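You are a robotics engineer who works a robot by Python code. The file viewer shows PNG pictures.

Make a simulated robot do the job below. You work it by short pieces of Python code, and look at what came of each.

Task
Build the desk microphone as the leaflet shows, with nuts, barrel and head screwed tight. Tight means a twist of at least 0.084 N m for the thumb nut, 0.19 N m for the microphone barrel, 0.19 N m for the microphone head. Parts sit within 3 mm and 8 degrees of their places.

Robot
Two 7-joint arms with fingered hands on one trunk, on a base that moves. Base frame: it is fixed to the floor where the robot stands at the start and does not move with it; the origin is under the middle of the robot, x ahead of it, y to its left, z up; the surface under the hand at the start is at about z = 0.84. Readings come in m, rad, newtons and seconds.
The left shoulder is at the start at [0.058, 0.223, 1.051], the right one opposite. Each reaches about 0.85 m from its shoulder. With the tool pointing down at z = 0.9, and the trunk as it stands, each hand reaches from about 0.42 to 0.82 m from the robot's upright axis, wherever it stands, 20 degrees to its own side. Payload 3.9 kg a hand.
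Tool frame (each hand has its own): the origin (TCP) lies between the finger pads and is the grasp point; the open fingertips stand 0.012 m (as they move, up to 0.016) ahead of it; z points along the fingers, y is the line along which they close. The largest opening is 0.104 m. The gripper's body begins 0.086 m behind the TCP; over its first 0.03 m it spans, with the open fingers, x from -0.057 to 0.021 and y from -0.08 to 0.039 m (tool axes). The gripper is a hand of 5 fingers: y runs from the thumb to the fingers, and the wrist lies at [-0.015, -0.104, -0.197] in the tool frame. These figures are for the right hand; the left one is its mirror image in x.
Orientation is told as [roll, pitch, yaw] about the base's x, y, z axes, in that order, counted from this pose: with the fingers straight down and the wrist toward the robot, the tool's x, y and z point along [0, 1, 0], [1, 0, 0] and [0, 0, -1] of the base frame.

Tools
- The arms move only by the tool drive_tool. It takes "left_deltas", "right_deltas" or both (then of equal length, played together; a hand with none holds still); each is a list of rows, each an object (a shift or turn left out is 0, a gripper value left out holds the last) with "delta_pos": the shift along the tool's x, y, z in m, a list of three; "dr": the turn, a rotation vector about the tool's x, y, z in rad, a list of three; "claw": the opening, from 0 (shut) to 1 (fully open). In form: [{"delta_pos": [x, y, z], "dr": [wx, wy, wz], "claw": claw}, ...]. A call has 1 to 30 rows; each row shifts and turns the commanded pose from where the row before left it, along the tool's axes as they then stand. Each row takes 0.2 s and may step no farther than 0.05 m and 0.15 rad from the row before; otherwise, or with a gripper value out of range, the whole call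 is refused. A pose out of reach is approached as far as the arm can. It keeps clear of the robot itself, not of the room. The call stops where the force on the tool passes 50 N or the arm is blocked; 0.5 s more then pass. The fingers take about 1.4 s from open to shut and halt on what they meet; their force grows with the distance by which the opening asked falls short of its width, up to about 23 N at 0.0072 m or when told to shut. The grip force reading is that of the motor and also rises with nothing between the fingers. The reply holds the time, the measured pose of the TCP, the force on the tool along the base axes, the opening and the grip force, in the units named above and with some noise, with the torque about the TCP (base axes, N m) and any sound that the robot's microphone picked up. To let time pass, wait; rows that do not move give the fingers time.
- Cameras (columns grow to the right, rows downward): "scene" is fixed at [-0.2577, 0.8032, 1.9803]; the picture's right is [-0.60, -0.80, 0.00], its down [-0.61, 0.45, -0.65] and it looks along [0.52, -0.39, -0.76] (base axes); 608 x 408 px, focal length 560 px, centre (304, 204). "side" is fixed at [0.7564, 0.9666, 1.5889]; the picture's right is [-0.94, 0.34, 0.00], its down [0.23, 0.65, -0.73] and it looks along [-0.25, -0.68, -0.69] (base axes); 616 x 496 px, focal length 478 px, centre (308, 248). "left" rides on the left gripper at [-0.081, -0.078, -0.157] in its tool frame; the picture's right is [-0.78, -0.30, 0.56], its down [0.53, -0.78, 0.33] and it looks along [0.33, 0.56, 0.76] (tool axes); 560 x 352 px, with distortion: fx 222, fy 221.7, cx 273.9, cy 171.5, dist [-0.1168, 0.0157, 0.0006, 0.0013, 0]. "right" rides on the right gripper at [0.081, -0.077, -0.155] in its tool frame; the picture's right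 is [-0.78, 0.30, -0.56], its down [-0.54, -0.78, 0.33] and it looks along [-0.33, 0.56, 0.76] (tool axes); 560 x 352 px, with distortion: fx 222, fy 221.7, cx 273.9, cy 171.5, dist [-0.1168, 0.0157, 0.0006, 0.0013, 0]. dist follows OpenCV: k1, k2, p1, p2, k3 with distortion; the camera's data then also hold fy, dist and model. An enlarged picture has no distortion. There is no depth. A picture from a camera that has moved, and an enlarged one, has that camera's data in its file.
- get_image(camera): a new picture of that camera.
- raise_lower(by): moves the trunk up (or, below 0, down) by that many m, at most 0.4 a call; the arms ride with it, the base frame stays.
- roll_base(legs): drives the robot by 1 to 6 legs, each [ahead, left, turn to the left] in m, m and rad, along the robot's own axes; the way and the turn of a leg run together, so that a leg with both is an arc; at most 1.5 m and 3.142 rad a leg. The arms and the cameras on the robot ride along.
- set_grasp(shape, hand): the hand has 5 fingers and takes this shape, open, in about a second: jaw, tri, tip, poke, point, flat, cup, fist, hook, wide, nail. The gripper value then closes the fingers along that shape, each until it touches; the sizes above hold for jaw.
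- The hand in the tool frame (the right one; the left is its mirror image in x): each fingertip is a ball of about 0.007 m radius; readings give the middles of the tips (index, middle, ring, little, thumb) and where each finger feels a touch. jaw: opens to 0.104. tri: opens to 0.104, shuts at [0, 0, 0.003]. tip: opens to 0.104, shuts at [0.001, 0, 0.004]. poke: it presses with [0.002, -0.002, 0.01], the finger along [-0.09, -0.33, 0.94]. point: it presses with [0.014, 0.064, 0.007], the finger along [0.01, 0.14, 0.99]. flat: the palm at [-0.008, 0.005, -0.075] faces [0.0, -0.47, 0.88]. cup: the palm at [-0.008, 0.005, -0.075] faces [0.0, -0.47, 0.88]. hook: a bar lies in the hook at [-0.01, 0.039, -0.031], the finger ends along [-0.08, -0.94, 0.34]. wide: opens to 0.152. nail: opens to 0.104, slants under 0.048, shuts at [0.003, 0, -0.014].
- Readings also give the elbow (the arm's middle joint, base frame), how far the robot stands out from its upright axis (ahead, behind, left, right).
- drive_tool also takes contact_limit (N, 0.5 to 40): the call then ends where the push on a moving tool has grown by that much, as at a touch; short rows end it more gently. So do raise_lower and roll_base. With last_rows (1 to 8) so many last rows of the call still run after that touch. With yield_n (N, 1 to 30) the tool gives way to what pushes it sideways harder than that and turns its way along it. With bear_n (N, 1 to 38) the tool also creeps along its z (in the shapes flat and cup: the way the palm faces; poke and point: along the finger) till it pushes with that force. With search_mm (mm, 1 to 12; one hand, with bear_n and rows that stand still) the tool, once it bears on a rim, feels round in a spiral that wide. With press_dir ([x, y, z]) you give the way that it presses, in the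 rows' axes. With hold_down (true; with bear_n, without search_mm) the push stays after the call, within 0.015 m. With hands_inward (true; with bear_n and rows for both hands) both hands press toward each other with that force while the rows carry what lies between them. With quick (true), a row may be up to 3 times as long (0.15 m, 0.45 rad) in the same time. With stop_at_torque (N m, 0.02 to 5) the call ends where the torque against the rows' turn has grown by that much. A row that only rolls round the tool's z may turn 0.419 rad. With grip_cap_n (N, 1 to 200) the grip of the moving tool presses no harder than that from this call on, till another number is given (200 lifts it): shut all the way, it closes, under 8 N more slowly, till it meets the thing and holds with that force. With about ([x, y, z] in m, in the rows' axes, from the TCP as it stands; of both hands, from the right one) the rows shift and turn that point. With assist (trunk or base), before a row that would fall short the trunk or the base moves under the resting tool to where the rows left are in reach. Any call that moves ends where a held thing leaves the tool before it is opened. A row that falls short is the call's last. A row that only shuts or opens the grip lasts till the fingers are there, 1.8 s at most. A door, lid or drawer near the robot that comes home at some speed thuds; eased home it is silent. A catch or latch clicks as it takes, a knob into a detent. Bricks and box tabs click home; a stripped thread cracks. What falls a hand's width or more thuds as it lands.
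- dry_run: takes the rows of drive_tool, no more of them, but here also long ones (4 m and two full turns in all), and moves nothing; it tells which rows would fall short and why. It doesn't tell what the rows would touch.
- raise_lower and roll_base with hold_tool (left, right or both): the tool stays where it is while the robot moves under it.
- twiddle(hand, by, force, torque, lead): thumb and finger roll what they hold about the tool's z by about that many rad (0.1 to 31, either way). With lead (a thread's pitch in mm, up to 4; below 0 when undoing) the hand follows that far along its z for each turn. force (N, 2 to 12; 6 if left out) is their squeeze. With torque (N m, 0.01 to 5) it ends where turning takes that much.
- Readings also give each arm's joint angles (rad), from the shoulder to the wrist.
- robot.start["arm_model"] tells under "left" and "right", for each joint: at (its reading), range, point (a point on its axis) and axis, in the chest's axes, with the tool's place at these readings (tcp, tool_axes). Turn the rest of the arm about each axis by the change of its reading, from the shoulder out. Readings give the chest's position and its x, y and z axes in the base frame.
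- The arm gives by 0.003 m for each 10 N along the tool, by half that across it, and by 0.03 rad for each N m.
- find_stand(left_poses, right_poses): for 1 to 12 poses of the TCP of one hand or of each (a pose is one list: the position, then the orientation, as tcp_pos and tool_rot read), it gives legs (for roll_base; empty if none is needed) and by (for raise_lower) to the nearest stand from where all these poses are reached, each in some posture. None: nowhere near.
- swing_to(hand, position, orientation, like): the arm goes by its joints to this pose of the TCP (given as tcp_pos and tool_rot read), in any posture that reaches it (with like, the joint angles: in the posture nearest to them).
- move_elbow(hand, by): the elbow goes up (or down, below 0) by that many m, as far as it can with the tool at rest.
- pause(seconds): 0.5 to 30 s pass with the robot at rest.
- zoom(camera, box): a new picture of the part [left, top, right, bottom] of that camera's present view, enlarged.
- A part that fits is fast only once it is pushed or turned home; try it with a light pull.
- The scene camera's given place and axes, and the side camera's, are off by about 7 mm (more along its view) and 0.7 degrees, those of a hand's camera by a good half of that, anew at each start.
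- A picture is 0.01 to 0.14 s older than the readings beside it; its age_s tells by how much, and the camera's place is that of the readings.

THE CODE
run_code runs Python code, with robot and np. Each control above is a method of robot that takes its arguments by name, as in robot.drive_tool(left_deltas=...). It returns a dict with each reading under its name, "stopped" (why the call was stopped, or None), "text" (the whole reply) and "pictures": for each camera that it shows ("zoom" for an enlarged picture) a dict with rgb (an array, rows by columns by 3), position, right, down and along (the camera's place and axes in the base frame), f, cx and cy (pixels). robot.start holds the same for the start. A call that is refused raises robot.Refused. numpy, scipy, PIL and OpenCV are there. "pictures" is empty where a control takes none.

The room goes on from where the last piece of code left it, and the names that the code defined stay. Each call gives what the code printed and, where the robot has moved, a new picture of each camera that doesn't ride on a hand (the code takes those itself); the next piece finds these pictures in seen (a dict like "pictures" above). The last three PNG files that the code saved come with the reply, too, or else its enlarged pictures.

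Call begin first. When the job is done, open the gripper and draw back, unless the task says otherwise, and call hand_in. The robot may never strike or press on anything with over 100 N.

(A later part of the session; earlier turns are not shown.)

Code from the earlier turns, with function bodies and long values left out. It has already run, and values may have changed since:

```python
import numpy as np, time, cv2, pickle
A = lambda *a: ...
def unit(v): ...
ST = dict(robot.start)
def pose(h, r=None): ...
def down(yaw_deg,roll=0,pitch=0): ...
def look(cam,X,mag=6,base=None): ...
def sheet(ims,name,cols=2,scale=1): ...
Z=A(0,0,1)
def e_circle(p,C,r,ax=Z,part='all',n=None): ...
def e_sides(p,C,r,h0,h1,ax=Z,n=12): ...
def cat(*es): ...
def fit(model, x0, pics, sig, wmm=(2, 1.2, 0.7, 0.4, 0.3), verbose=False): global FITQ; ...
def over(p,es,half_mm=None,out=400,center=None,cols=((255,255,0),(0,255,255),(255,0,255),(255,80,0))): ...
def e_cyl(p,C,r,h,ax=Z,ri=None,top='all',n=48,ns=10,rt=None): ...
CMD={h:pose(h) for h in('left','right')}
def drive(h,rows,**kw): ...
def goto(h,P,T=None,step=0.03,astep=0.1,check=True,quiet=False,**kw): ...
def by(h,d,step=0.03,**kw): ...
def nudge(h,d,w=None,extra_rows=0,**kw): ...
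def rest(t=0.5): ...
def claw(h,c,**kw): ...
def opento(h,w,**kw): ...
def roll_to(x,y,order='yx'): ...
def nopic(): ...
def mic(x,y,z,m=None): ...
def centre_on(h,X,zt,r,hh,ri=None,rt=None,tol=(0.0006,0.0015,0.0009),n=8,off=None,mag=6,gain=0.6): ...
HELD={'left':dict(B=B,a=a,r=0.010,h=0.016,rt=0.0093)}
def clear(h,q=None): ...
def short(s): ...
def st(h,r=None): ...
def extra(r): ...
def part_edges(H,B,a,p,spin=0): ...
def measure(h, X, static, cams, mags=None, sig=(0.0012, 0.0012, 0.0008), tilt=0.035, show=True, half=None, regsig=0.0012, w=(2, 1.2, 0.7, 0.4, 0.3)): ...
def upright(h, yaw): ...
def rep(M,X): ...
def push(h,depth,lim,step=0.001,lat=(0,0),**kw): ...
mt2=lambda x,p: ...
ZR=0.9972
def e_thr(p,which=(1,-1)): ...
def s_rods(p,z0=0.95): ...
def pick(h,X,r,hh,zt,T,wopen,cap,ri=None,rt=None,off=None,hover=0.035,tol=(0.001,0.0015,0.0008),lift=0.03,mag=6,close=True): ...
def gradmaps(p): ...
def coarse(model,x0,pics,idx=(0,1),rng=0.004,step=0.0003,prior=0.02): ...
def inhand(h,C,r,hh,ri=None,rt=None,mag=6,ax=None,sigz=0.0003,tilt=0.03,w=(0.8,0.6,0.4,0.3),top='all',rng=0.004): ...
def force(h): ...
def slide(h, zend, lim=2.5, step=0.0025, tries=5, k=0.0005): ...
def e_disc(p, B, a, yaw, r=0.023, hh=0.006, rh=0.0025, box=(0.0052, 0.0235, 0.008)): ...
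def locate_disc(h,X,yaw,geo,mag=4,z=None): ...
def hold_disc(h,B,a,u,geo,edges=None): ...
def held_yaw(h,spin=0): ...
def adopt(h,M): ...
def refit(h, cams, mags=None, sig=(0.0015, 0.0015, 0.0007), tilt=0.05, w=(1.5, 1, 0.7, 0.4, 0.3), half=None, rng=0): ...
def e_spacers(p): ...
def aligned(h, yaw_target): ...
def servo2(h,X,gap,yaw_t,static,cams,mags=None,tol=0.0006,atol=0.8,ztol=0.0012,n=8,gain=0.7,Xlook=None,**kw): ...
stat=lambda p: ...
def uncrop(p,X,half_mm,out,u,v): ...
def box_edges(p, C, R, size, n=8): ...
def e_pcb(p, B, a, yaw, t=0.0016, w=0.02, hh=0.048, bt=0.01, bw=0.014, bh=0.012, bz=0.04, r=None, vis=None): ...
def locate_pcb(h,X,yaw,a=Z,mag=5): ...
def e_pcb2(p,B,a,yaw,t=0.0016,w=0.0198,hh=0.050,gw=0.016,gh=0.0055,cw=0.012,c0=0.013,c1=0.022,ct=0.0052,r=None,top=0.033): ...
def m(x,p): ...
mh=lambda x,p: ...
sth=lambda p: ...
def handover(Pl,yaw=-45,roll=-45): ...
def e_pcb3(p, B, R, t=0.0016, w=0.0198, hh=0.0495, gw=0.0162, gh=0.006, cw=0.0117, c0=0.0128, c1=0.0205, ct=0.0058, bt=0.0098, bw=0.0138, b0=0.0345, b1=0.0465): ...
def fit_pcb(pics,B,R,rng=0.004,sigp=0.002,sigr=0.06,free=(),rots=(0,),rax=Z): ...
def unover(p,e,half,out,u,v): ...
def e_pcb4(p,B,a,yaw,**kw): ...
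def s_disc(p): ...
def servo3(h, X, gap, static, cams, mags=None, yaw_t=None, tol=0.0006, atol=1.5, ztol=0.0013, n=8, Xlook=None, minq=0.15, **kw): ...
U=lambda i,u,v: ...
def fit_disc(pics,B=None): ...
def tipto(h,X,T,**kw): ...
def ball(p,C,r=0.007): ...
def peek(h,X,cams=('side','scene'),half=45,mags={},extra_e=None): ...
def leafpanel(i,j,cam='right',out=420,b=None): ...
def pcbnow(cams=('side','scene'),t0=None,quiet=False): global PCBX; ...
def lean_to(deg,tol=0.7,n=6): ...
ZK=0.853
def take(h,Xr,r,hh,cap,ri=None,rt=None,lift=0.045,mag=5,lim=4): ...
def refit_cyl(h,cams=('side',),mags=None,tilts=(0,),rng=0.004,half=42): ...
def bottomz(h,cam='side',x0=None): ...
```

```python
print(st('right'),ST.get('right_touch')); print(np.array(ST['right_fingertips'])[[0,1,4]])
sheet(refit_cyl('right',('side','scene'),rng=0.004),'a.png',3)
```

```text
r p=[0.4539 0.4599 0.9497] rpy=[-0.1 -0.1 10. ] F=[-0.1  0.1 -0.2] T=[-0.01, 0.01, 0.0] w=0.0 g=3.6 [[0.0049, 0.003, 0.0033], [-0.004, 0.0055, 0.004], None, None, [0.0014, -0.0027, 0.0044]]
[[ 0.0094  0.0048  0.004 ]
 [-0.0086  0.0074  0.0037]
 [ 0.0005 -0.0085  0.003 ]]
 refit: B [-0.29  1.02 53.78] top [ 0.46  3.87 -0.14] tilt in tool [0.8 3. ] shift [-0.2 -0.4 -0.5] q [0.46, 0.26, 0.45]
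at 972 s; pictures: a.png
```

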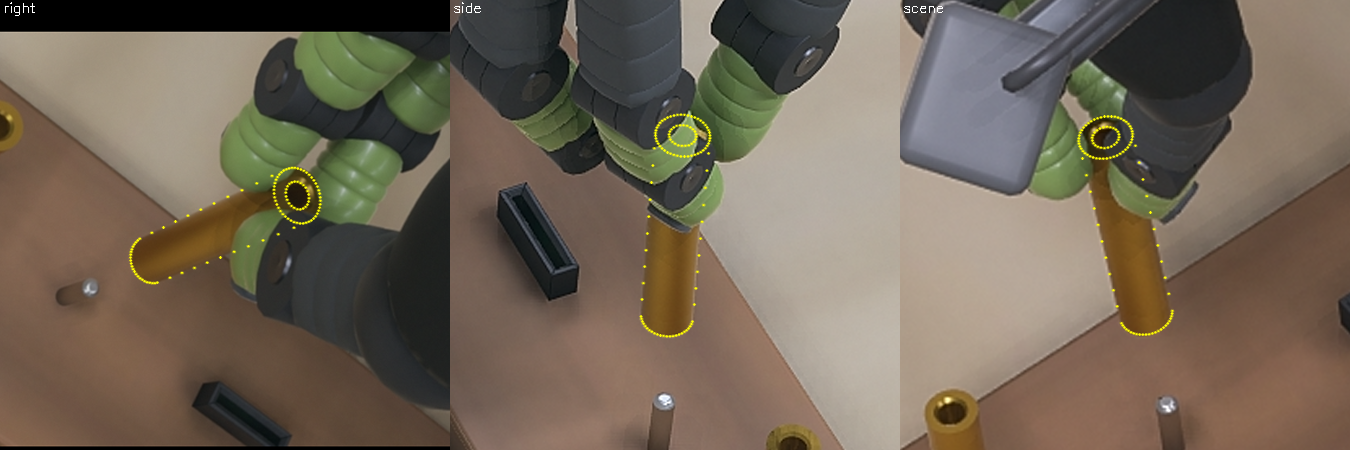

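```python
pS=look('side',A(0.4521,0.4601,0.865),6); pR=look('right',A(0.4521,0.4601,0.865),6); pC=look('scene',A(0.4521,0.4601,0.865),6)
def e_peg(p,X,hh=0.0135): return cat(e_sides(p,X,0.002,0.001,hh,Z,10),e_circle(p,X,0.002,part='near',n=16),e_circle(p,X+Z*hh,0.0019,part='far',n=16))
m=lambda x,p: e_peg(p,A(x[0],x[1],ZK),0.0135+x[2])
x=coarse(m,A(0.4521,0.4601,0),[pS,pC],rng=0.002); x=fit(m,x,[pS,pC],[0.001,0.001,0.003],(1.2,0.7,0.4)); print(x,FITQ); PEG=A(x[0],x[1],ZK); PH=0.0135+x[2]
ims=[over(p,m(x,p),16,300) for p in (pS,pC,pR)]
T=upright('right',10); H=HELD['right']
goto('right',A(0.4521,0.4601,ZK+0.021)-T@H['B'],T,step=0.006,quiet=True); rest()
M=measure('right',PEG+Z*0.018,lambda p:e_peg(p,PEG,PH),('side','scene','right'),{'right':5},regsig=0.0008); rep(M,PEG)
sheet(ims+M['ims'],'a.png',3)
```

```text
[0.4526 0.4591 0.0011] [0.83, 0.69]
 off mm [-1.    1.57 21.31] tilt [ 0.1 -0.2] q [0.3, 0.42, 0.48] regq [0.61, 0.49, 0.34] reg [[0.1, 0.0, -0.0], [-0.3, 0.0, -0.2], [-0.4, 0.3, -0.2]]
at 974 s; pictures: scene, side, a.png
```

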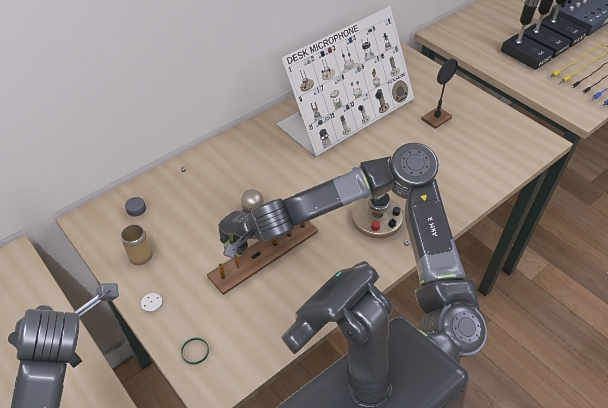

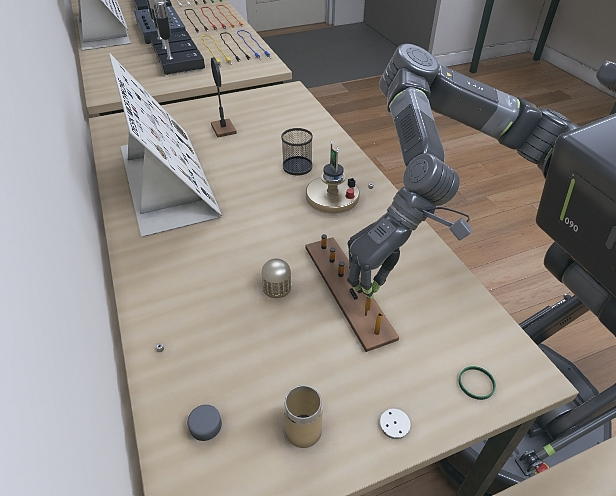

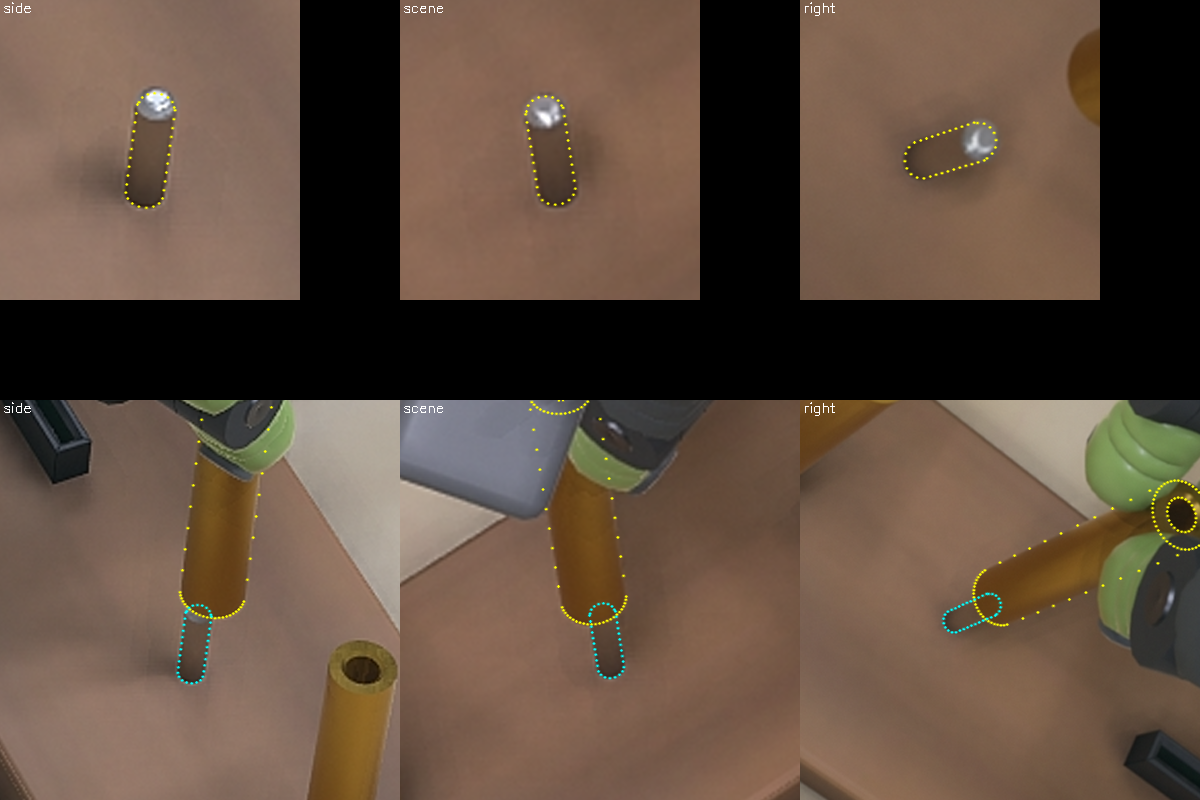

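```python
adopt('right',M)
sp=lambda p:e_peg(p,PEG,PH)
M=servo3('right',PEG+Z*0.016,0.003,sp,('side','scene','right'),{'right':5},regsig=0.0008,n=5)
if M['ok']:
    z0=pose('right')[0][2]; s=push('right',0.0185,1.5,step=0.002); print('went',z0-pose('right')[0][2])
sheet(M['ims']+peek('right',PEG+Z*0.03,('side','scene','right'),half=45,mags={'right':4}),'a.png',3)
```

```text
servo True [[-1.0, 1.5, 2.3], [-1.8, 0.2, 0.1], [-0.6, -0.2, -0.1], [-0.2, -0.5, -0.2]]
 off mm [-0.19 -0.48  2.82] tilt [1.6 0.2] q [0.3, 0.43, 0.46] regq [0.64, 0.52, 0.38] reg [[0.1, 0.1, -0.0], [-0.2, 0.1, -0.2], [0.2, -0.2, 0.2]]
r p=[0.4495 0.4594 0.9089] rpy=[ 1.  -3.2 10.1] F=[-0.2  0.  -0.4] T=[0.03, 0.03, 0.01] w=0.001 g=3.9 | None 
went 0.017199999999999993
at 981 s; pictures: scene, side, a.png
```

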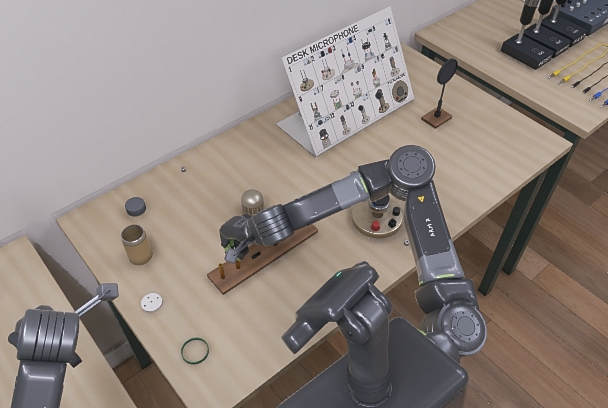

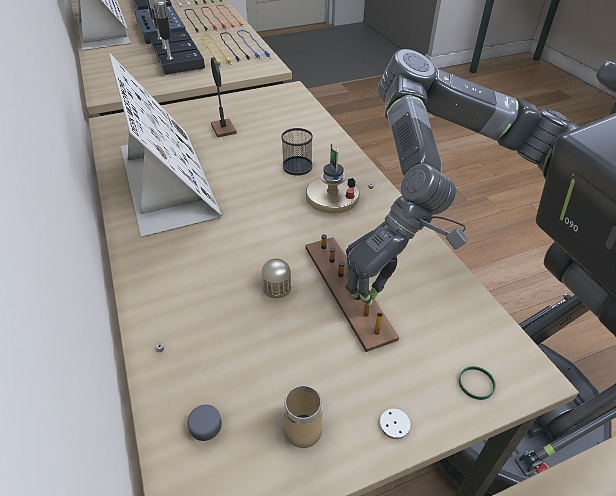

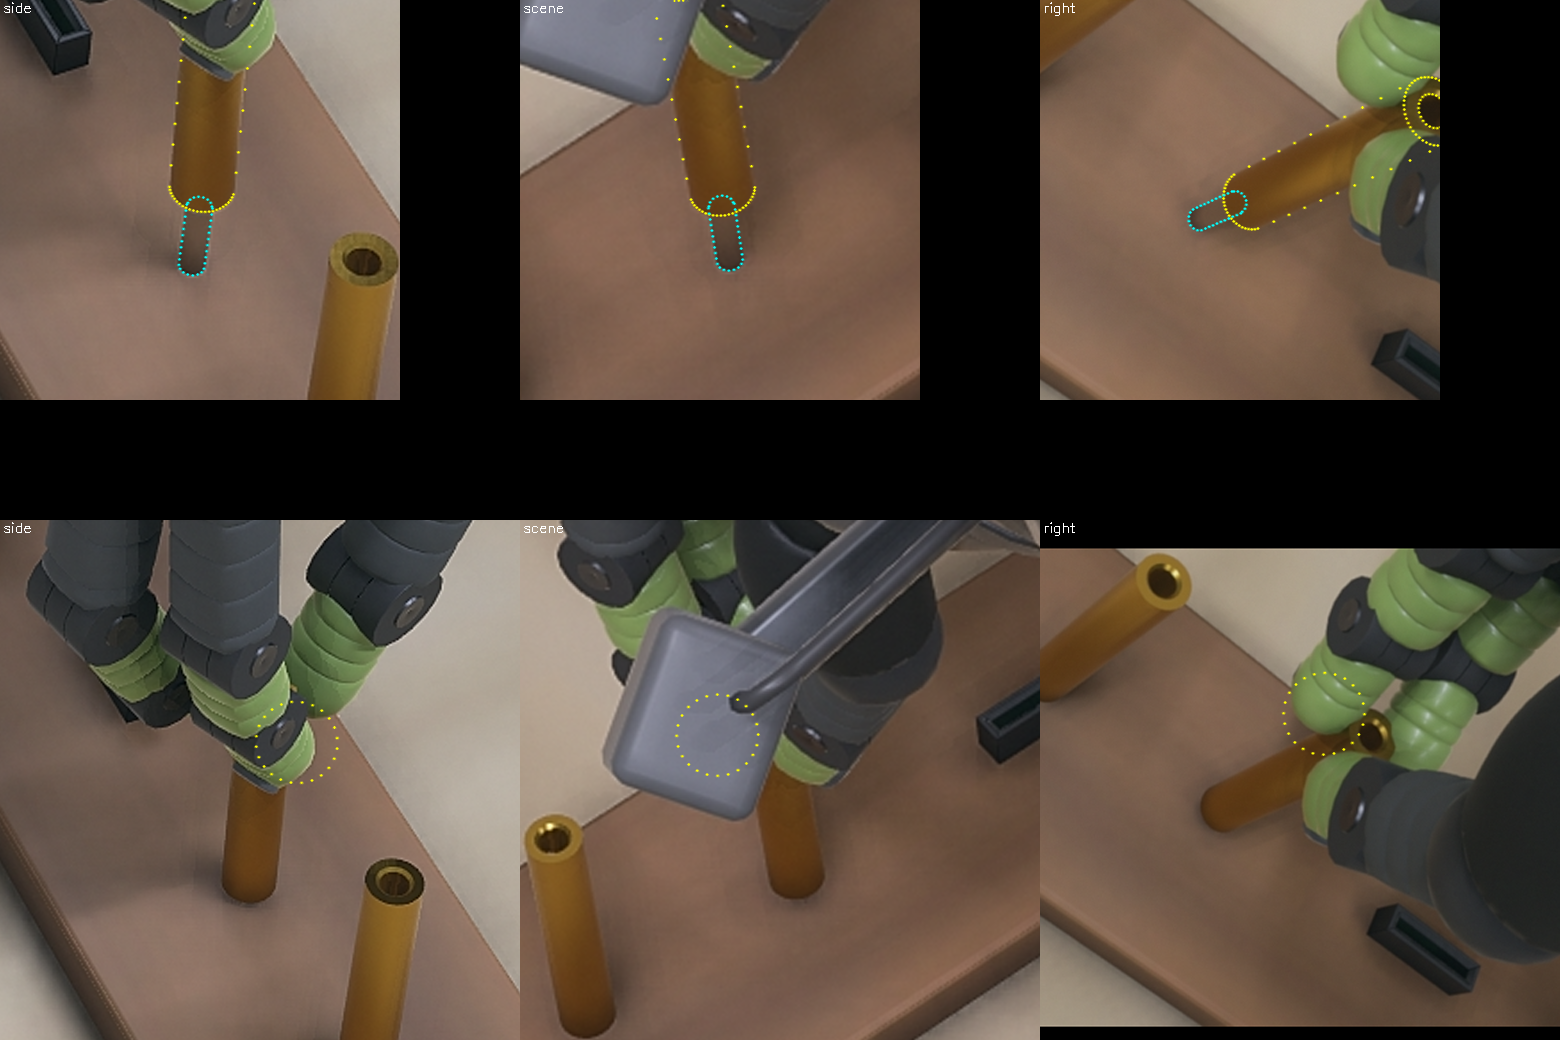

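```python
push('right',0.002,1.5)
opento('right',0.022); goto('right',CMD['right'][0],down(10),quiet=True); 
OFFT=A(-0.0003,0.001,0.0037)
goto('right',A(PEG[0],PEG[1],0.8965)-down(10)@OFFT,down(10),step=0.003,quiet=True)
Xr,im=centre_on('right',A(*PEG),0.896,0.005,0.054,0.0025,tol=(0.0008,0.001,0.001),off=OFFT,mag=5)
P,Tm=pose('right'); C0=Tm.T@(Xr-P)
opento('right',0.003,grip_cap_n=6); rest(); print(st('right'),ST.get('right_touch'))
by('right',A(0,0,0.005),0.002,quiet=True,contact_limit=3)
HELD['right']=dict(B=C0,a=Tm.T@Z,r=0.005,h=0.054,ri=0.0025)
for k in range(4):
    rest(5 if k else 0.5); print(bottomz('right').round(1),st('right'),np.array(ST['right_fingertips'])[[0,1,4],1])
sheet(refit_cyl('right',('side','scene'),rng=0.002),'a.png',3)
```

```text
r p=[0.4508 0.4583 0.9063] rpy=[ 1.1 -3.2 10.1] F=[-0.3  0.5 -0.4] T=[-0.01, -0.01, 0.0] w=0.001 g=3.4 | None 
 tool err mm [[2.3, -1.9, 1.5], [-1.6, 1.2, -0.5], [0.2, -0.4, -1.3], [2.8, 0.3, 1.6], [0.0, 0.3, -1.5], [-0.4, 0.8, 1.0], [-0.6, 0.4, 0.8]] q 0.64
r p=[0.4514 0.4599 0.9004] rpy=[-0.4  0.1 10.1] F=[-1.3 -0.7 -0.5] T=[-0.03, -0.02, 0.03] w=0.0054 g=6.2 [[0.0042, 0.0037, 0.0031], [-0.0053, 0.0055, 0.0031], None, None, [0.0001, -0.0032, 0.0037]]
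[454.2 461.  859.9] r p=[0.4521 0.4617 0.9049] rpy=[-0.4  0.1 10.1] F=[-0.1  0.  -0.3] T=[-0.01, 0.04, -0.03] w=0.0053 g=5.8 [ 0.0069  0.0093 -0.0085]
[453.9 460.9 857.5] r p=[0.4521 0.4616 0.9048] rpy=[-0.4  0.1 10.1] F=[-0.1  0.  -0.1] T=[0.0, 0.0, -0.02] w=0.0039 g=1.9 [ 0.0082  0.0086 -0.0085]
[454.1 460.9 859.5] r p=[0.4521 0.4616 0.9049] rpy=[-0.4  0.1 10.1] F=[-0.1 -0.  -0.3] T=[-0.01, 0.03, 0.02] w=0.0037 g=1.1 [ 0.007   0.0086 -0.0085]
[453.9 460.9 856.6] r p=[0.452  0.4616 0.905 ] rpy=[-0.4  0.1 10.1] F=[-0.2 -0.  -0.1] T=[0.0, 0.01, 0.01] w=0.0017 g=0.4 [ 0.0083  0.0094 -0.0099]
 refit: B [-2.05 -0.25 48.48] top [-1.28  3.53 -5.39] tilt in tool [0.8 4. ] shift [-0.  -0.5 -0.4] q [0.5, 0.42, 0.62]
at 1010 s; pictures: scene, side, a.png
```

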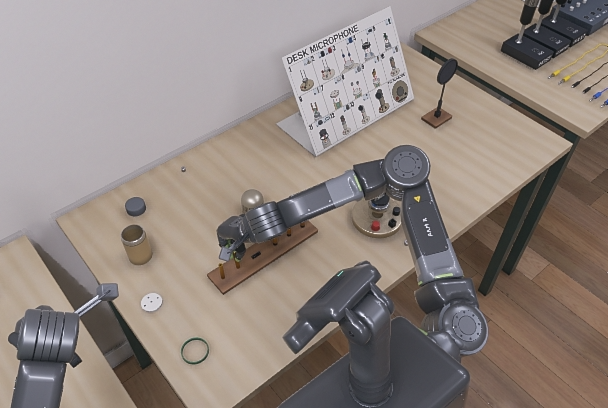

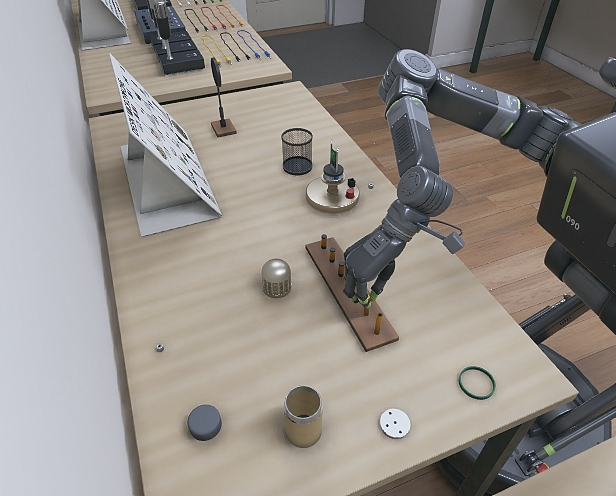

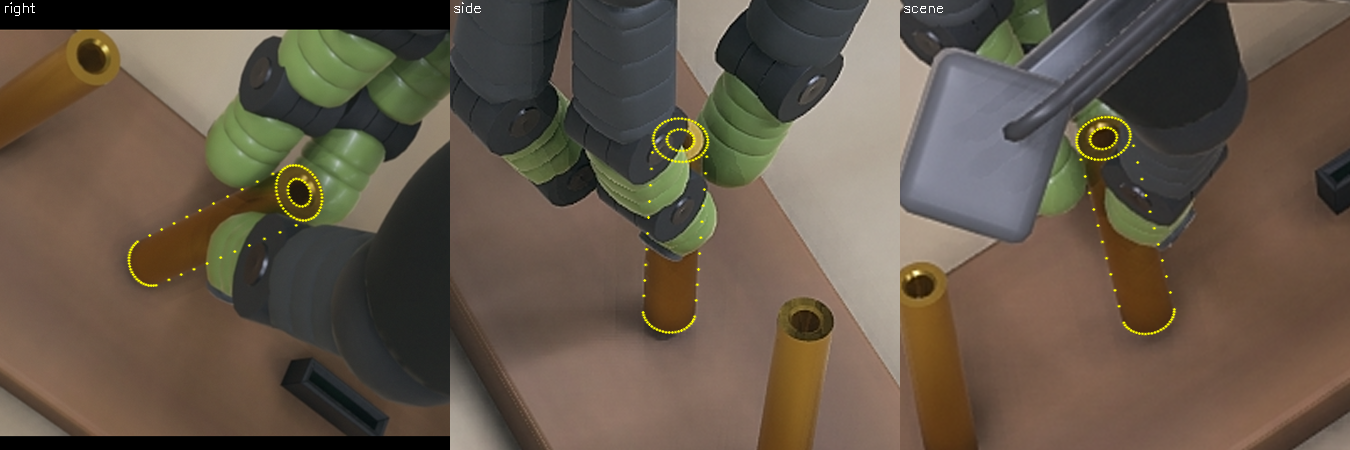

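```python
def regrip_tube(X,cap,zt=0.895,off=None,lift=0.010,w=0.022):
    off=OFFT if off is None else off
    opento('right',w); goto('right',A(X[0],X[1],zt+0.0005)-down(10)@off,down(10),step=0.003,quiet=True)
    Xr,im=centre_on('right',A(*X),zt,0.005,0.054,0.0025,tol=(0.0008,0.001,0.0015),off=off,mag=5)
    P,Tm=pose('right'); C0=Tm.T@(Xr-P)
    claw('right',0,grip_cap_n=cap); rest(); print(st('right'),ST.get('right_touch'))
    by('right',A(0,0,lift),0.002,quiet=True,contact_limit=3)
    HELD['right']=dict(B=C0,a=Tm.T@Z,r=0.005,h=0.054,ri=0.0025)
def watch(n,dt,h='right'):
    for k in range(n):
        rest(dt if k else 0.5); t=ST.get(h+'_touch'); print(round(ST['time'],0),'w',ST[h+'_grip_width'],'g',ST[h+'_finger_force'],'F',force(h).round(1),[None if a is None else (np.array(a)*1000).round(1).tolist() for a in t] if t else None)
        if k in(0,n-1): ims=refit_cyl(h,('side','scene'),rng=0.002)
    return ims
push('right',0.005,1.5)
regrip_tube(PEG,3)
sheet(watch(6,8),'a.png',3)
```

```text
r p=[0.4521 0.4596 0.9002] rpy=[-0.4  0.1 10.1] F=[-0.8 -0.   0.8] T=[-0.01, -0.01, -0.03] w=0.0017 g=0.1 | None 
 tool err mm [[0.9, 0.5, 1.0], [0.8, 0.5, 1.1]] q 0.65
r p=[0.4514 0.4587 0.8988] rpy=[-0.4  0.1 10.1] F=[-1.9  0.2  0.9] T=[-0.01, 0.02, -0.01] w=0.0003 g=2.9 [[0.0049, 0.0041, 0.0045], [-0.0044, 0.0045, 0.0033], None, None, [0.0005, -0.0014, 0.0041]]
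1019.0 w 0.0003 g 3.3 F [-0.1  0.2 -0.6] [[5.9, 4.7, 3.9], [-3.2, 5.9, 3.9], None, None, [1.2, -1.9, 3.4]]
 refit: B [ 0.62 -0.14 45.72] top [ 0.28  4.43 -8.08] tilt in tool [-0.4  4.9] shift [0.4 0.2 0.6] q [0.49, 0.36, 0.62]
1027.0 w 0.0003 g 3.4 F [-0.1 -0.1 -0.2] [[4.8, 5.0, 4.2], [-3.3, 6.0, 2.5], None, None, [0.8, -2.0, 3.7]]
1035.0 w 0.0003 g 3.3 F [-0.1 -0.  -0.2] [[4.4, 5.3, 4.2], [-2.6, 5.7, 4.0], None, None, [0.5, -2.2, 3.6]]
1043.0 w 0.0003 g 3.5 F [-0.2 -0.1 -0.2] [[6.0, 5.5, 3.2], [-3.7, 5.8, 3.7], None, None, [1.1, -1.9, 4.0]]
1051.0 w 0.0003 g 3.6 F [ 0.  -0.  -0.3] [[4.7, 4.4, 3.8], [-3.0, 5.7, 3.9], None, None, [1.0, -1.8, 4.1]]
1059.0 w 0.0003 g 2.6 F [-0.1  0.  -0.3] [[4.9, 5.0, 4.5], [-3.1, 5.7, 3.9], None, None, [1.1, -2.1, 4.3]]
 refit: B [ 0.61 -0.06 45.51] top [ 0.37  4.28 -8.31] tilt in tool [-0.3  4.6] shift [0.5 0.1 0.3] q [0.44, 0.39, 0.61]
at 1059 s; pictures: scene, side, a.png
```

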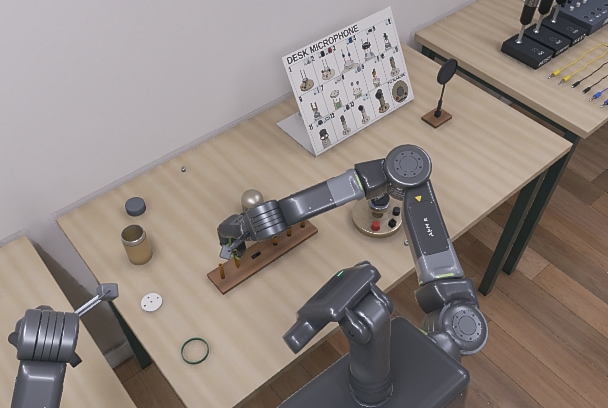

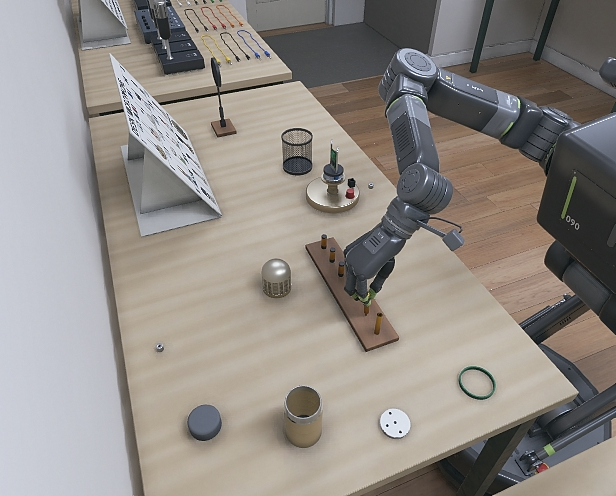

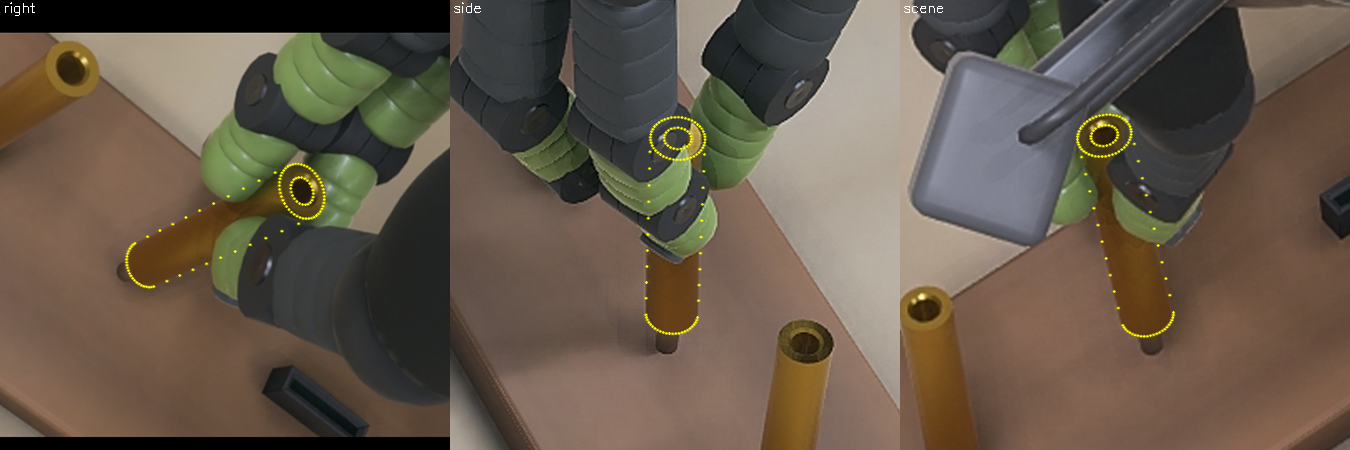

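```python
by('right',A(0,0,0.03),0.004,quiet=True)
goto('right',A(0.42,0.44,1.075),upright('right',0),step=0.02,quiet=True); rest(); print(st('right'),ST.get('right_touch'))
roll_to(-0.155,0.076,'xy'); print(st('right'),ST.get('right_touch'),clear('right'))
RR=mic(0,-0.017,ZR); T=upright('right',-10)
goto('right',RR+A(0,0,0.018)-T@HELD['right']['B'],T,step=0.012,quiet=True); rest()
ims=refit_cyl('right',('side','scene'),rng=0.002)
T=upright('right',-10); goto('right',RR+A(0,0,0.006)-T@HELD['right']['B'],T,step=0.004,quiet=True)
srod=lambda p: s_rods(p,0.95)
M=measure('right',RR,srod,('side','scene','right'),{'right':4.5}); rep(M,RR)
sheet(ims+M['ims'],'a.png',3)
```

```text
r p=[0.4198 0.4388 1.0747] rpy=[ 0.1 -4.4  0.1] F=[ 0.3  0.2 -0.3] T=[0.01, 0.0, 0.0] w=0.0003 g=3.2 [[0.0045, 0.0051, 0.0039], [-0.0032, 0.0058, 0.0044], None, None, [0.0011, -0.0019, 0.0045]]
base [-0.1538, 0.0693, 0.003] None 
r p=[0.3638 0.0056 1.0765] rpy=[ 0.1 -4.4 -0.1] F=[-0.2  0.2 -0.3] T=[0.01, 0.03, -0.01] w=0.0003 g=3.0 [[0.0054, 0.005, 0.0041], [-0.0025, 0.0058, 0.0039], None, None, [0.0009, -0.0018, 0.0043]] mic 238mm
 refit: B [-0.65  0.42 46.34] top [-0.02  4.86 -7.48] tilt in tool [0.7 4.7] shift [ 0.6 -0.   0.6] q [0.52, 0.48, 0.48]
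 off mm [ 1.88 -0.8   4.56] tilt [-0.8  1.2] q [0.45, 0.58, 0.56] regq [0.68, 0.89, 0.8] reg [[-0.1, -0.3, 0.4], [0.0, -0.1, 0.0], [0.3, -0.5, 1.4]]
at 1072 s; pictures: scene, side, a.png
```

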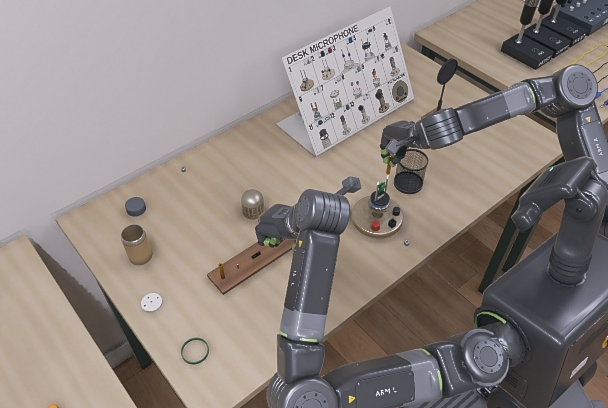

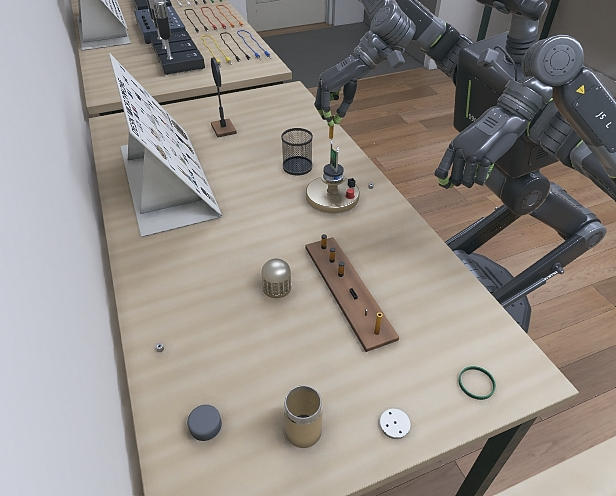

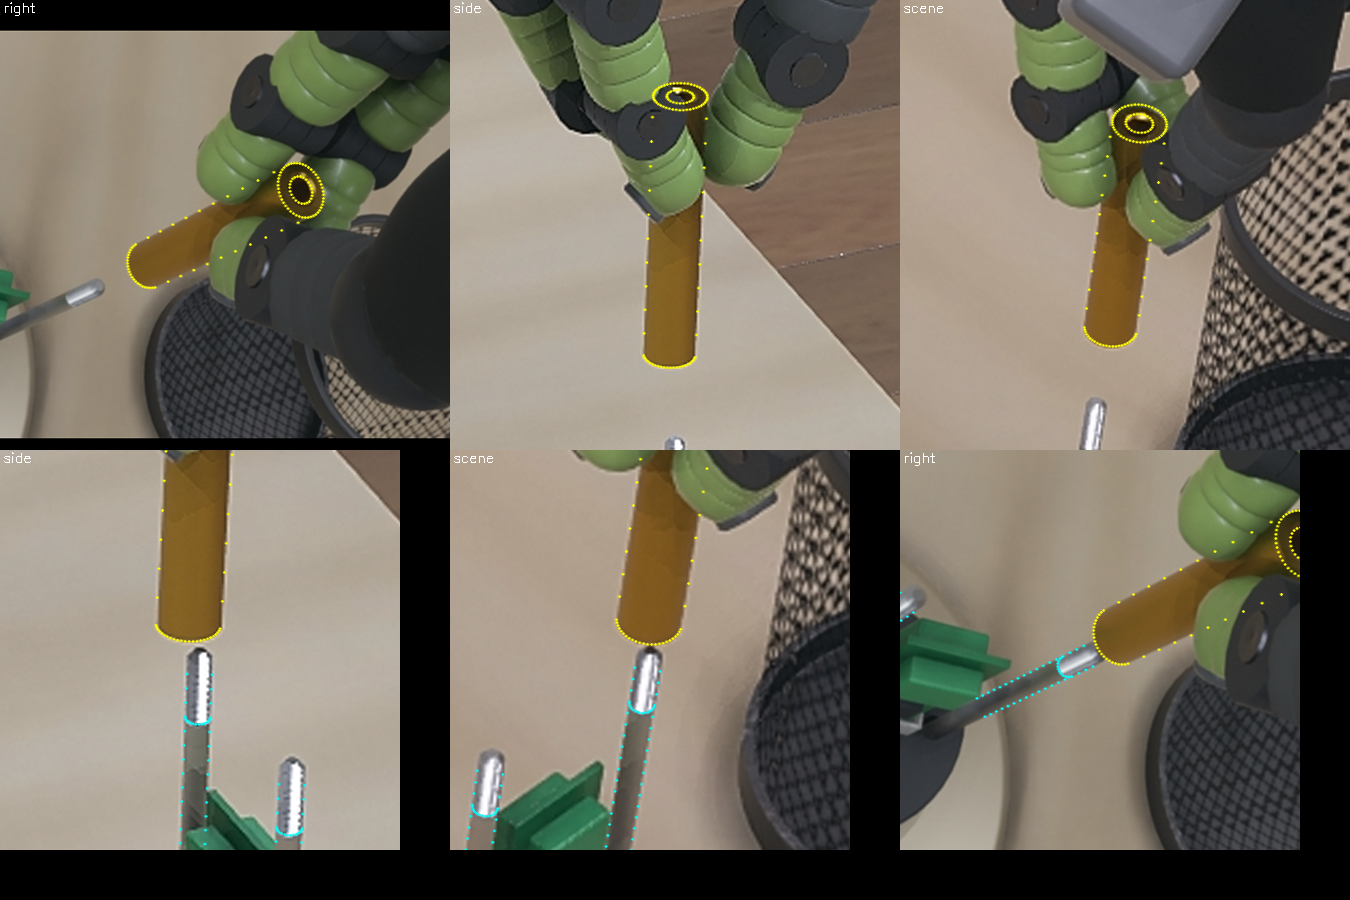

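```python
adopt('right',M)
M=servo3('right',RR,0.0028,srod,('side','scene','right'),{'right':4.5})
if M['ok']:
    adopt('right',M); z0=pose('right')[0][2]; zb0=M['B'][2]
    s=push('right',0.012,1.2,step=0.0015)
    if not s:
        s=slide('right',z0-(zb0-0.9435),lim=1.5,step=0.003)
    print('bottom z',zb0-(z0-pose('right')[0][2]))
sheet(M['ims']+peek('right',mic(0,-0.01,0.965),('side','scene','right'),half=45,mags={'right':4}),'a.png',3)
```

```text
servo True [[1.9, -1.0, 1.8], [-0.6, 0.4, 0.7], [-0.6, 0.4, 0.7], [-0.3, 0.8, -0.2], [0.0, 0.7, 0.4], [0.1, 0.2, -0.1]]
 off mm [0.06 0.16 2.66] tilt [ 0.9 -1.1] q [0.4, 0.46, 0.39] regq [0.7, 0.88, 0.84] reg [[-0.1, -0.3, 0.4], [0.0, -0.1, 0.0], [-1.0, 1.2, -0.1]]
r p=[0.3632 0.0592 1.0334] rpy=[  0.5  -4.9 -10.1] F=[ 0.  -0.1 -0.4] T=[-0.02, 0.0, 0.0] w=0.0003 g=3.1 | None 
r p=[0.3652 0.0591 1.0013] rpy=[  0.5  -4.9 -10.1] F=[-1.7 -0.4 -0.5] T=[0.02, -0.01, 0.01] w=0.0003 g=2.7 | stopped in row 13 (right hand): touch 
r p=[0.3633 0.0608 0.987 ] rpy=[  0.5  -4.9 -10.1] F=[ 0.1 -0.2 -0.3] T=[0.05, 0.03, -0.01] w=0.0003 g=3.2 | None 
bottom z 0.9416557966558267
at 1086 s; pictures: scene, side, a.png
```

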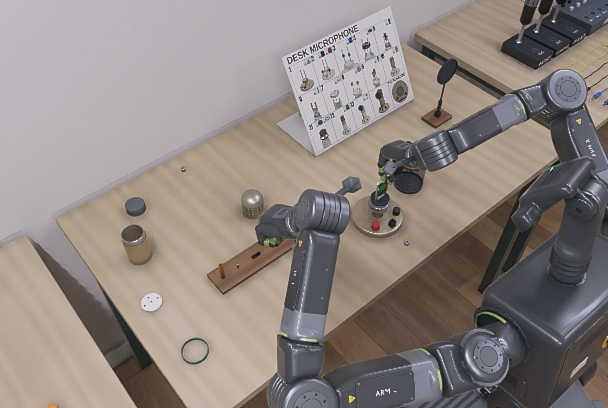

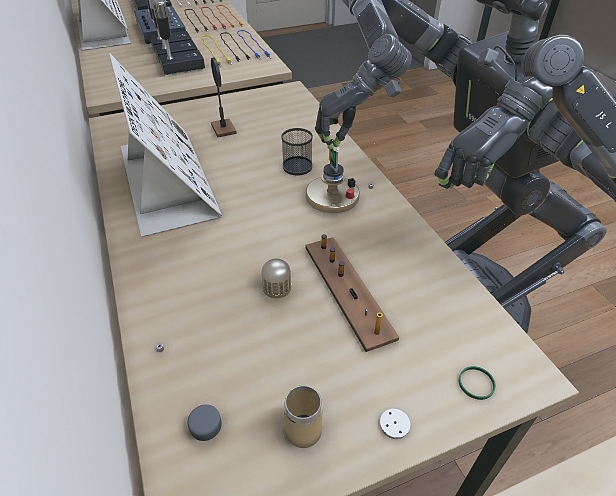

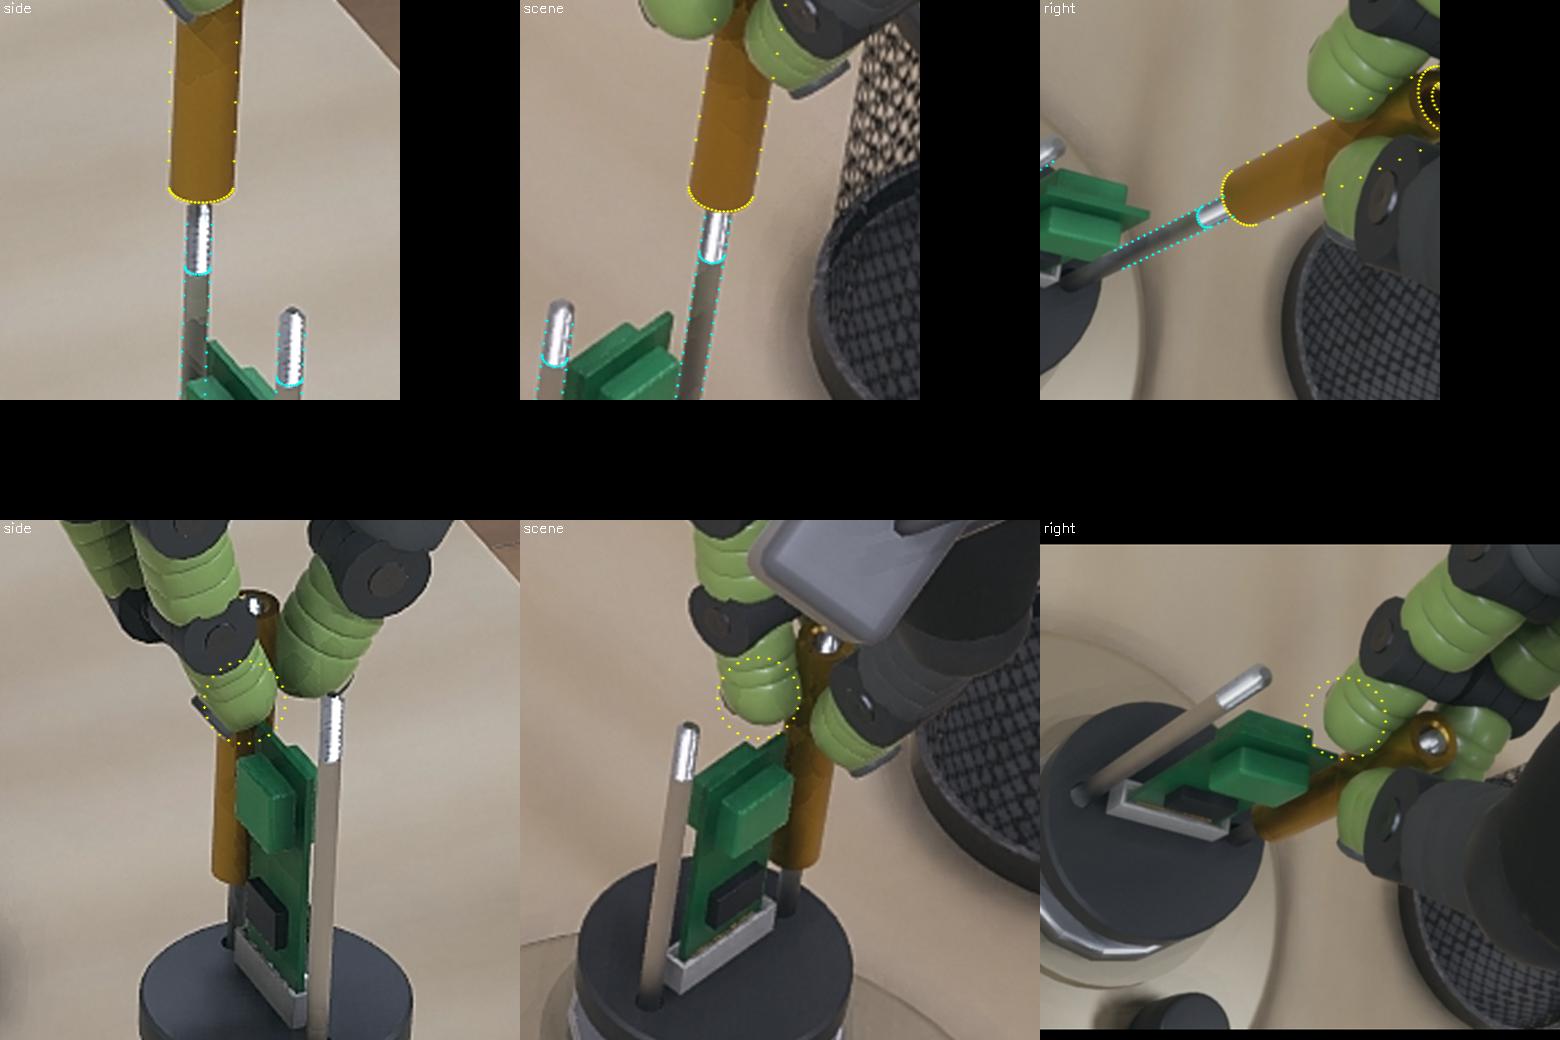

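```python
nudge('right',A(0,-0.0016,-0.001)); rest(); print(st('right'))
r=drive('right',[{'claw':0.004/0.104},{},{},{'claw':0.0075/0.104},{},{},{'claw':0.012/0.104},{},{'claw':0.02/0.104},{}]); print(short(r['stopped']),extra(r)); rest()
opento('right',0.02); by('right',A(0,0,0.045),0.006,quiet=True,contact_limit=3); rest()
X=mic(0,0,0.955)
def e_tubes(p,which=(1,-1)): return cat(*[e_cyl(p,mic(0,0.017*s,0.9268),0.005,0.054,ri=0.0025,n=24) for s in which])
PS=[look(c,X,6 if c!='right' else 4) for c in('side','scene','right')]
ims=[over(p,[e_tubes(p,(-1,))],42,520,center=X) for p in PS]
ims+=pcbnow(); sheet(ims,'a.png',3)
```

```text
r p=[0.3633 0.0583 0.9875] rpy=[  0.5  -4.9 -10. ] F=[ 0.6  2.8 -0.2] T=[0.01, 0.0, 0.02] w=0.0003 g=2.7
None 
 pcb bottom [ 0.1 -0.2  0.2] lean to +x 0.1 yaw 0.9 [0.6, 0.63]
at 1095 s; pictures: scene, side, a.png
```

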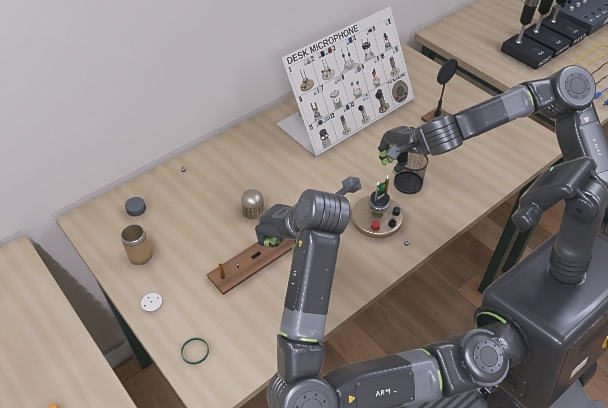

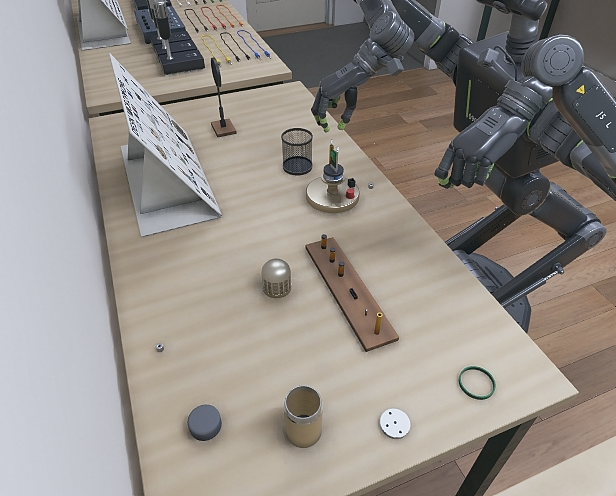

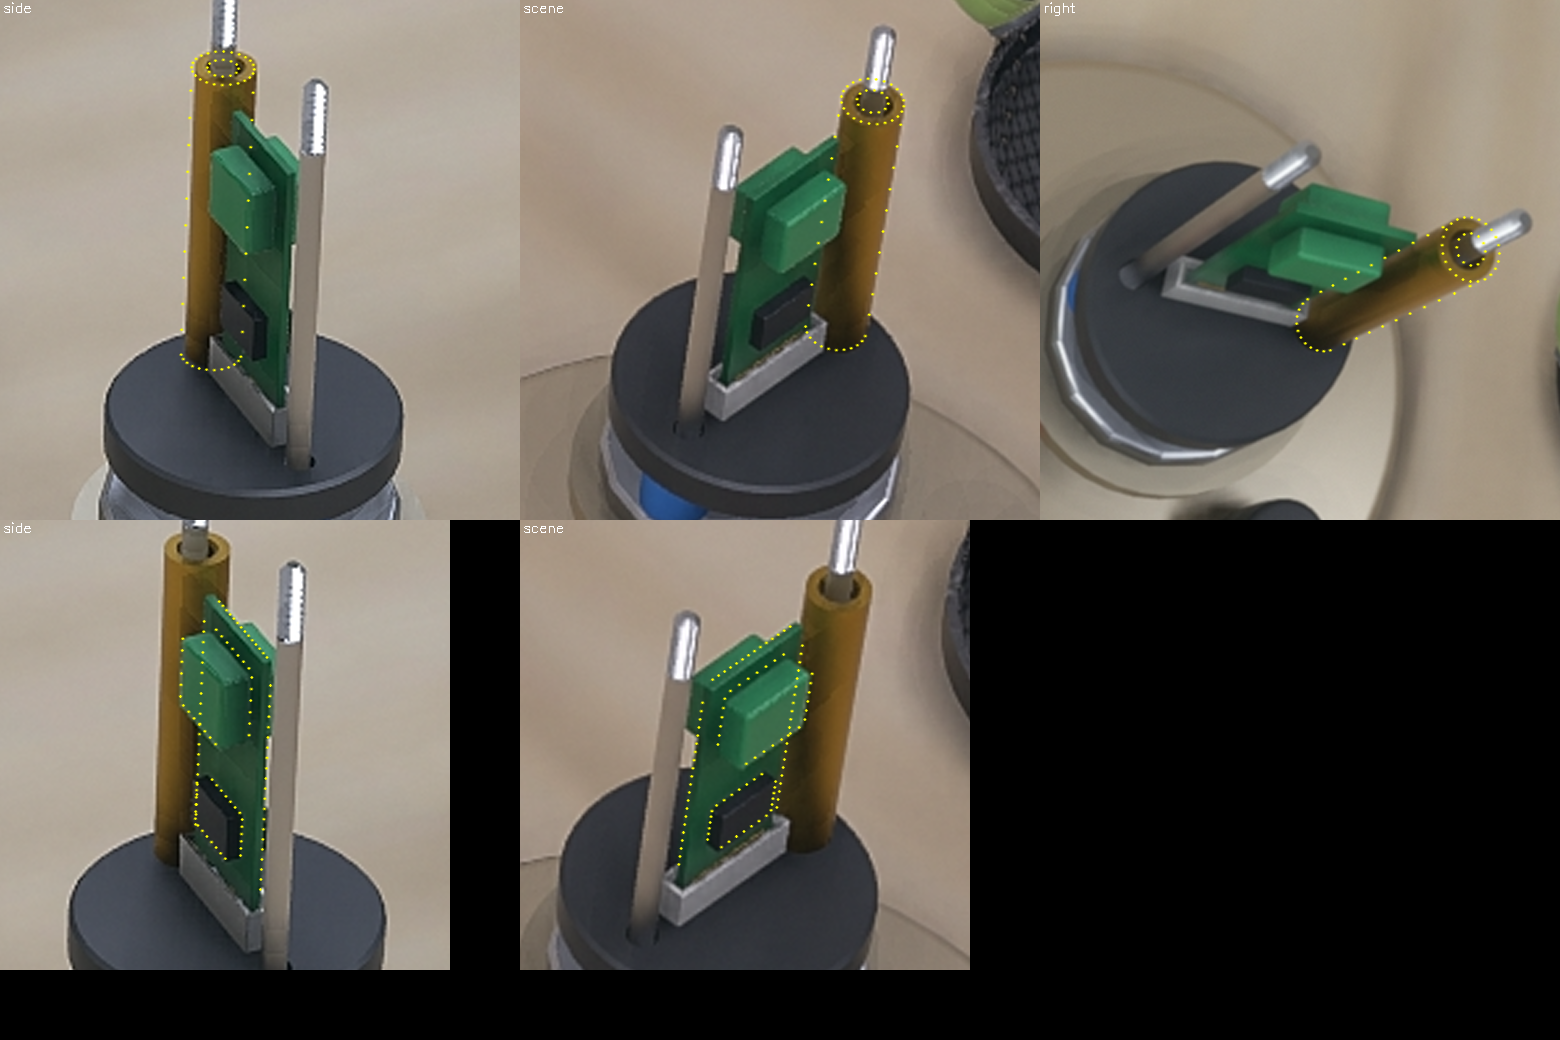

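```python
goto('right',A(0.35,0.0,1.10),down(10),quiet=True)
roll_to(-0.10,0.53,'yx')
X2=A(0.4508,0.504,ZK)
Xr,im=pick('right',X2,0.005,0.054,0.895,down(10),0.022,3,ri=0.0025,close=False,off=A(0,0.002,0.0037),tol=(0.0009,0.0012,0.0015),mag=5)
P,Tm=pose('right'); C0=Tm.T@(Xr-P)
claw('right',0,grip_cap_n=3); rest(); print(st('right'),ST.get('right_touch'))
by('right',A(0,0,0.010),0.002,quiet=True,contact_limit=3)
HELD['right']=dict(B=C0,a=unit(A(0,0.07,-1)),r=0.005,h=0.054,ri=0.0025)
sheet(watch(3,6),'a.png',3)
```

```text
base [-0.1045, 0.5379, 0.02] None 
 seen [0.4501 0.5036 0.853 ] 0.7 mic 162mm
 tool err mm [[-0.7, 0.1, 2.3], [2.5, -1.1, 1.2], [-1.6, -0.2, 1.5], [-0.5, -1.1, 1.4]] q 0.58
r p=[0.4495 0.5047 0.9   ] rpy=[-0.3 -0.1  9.9] F=[-0.1  0.2 -0.2] T=[-0.01, 0.02, -0.02] w=0.0 g=3.0 [[0.0044, 0.0058, 0.0044], [-0.0049, 0.006, 0.0041], None, None, [-0.0003, -0.0011, 0.0043]]
1116.0 w 0.0 g 3.5 F [ 0.4 -0.3 -0.2] [[3.7, 4.9, 4.1], [-5.5, 6.1, 3.7], None, None, [-0.2, -0.6, 3.3]]
 refit: B [-1.79  2.22 47.38] top [-1.94  5.73 -6.5 ] tilt in tool [-0.2  3.7] shift [ 0.3 -0.2 -0.1] q [0.45, 0.3, 0.53]
1122.0 w 0.0 g 3.1 F [ 0.   0.  -0.3] [[4.1, 5.0, 3.7], [-4.8, 5.7, 3.8], None, None, [-0.3, -1.4, 2.9]]
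1128.0 w 0.0 g 3.0 F [-0.   0.  -0.3] [[3.7, 4.6, 3.8], [-4.3, 6.8, 2.9], None, None, [-0.1, -1.2, 3.0]]
 refit: B [-1.93  2.27 47.53] top [-2.14  5.77 -6.36] tilt in tool [-0.2  3.7] shift [ 0.2 -0.1 -0.1] q [0.47, 0.31, 0.53]
at 1128 s; pictures: scene, side, a.png
```

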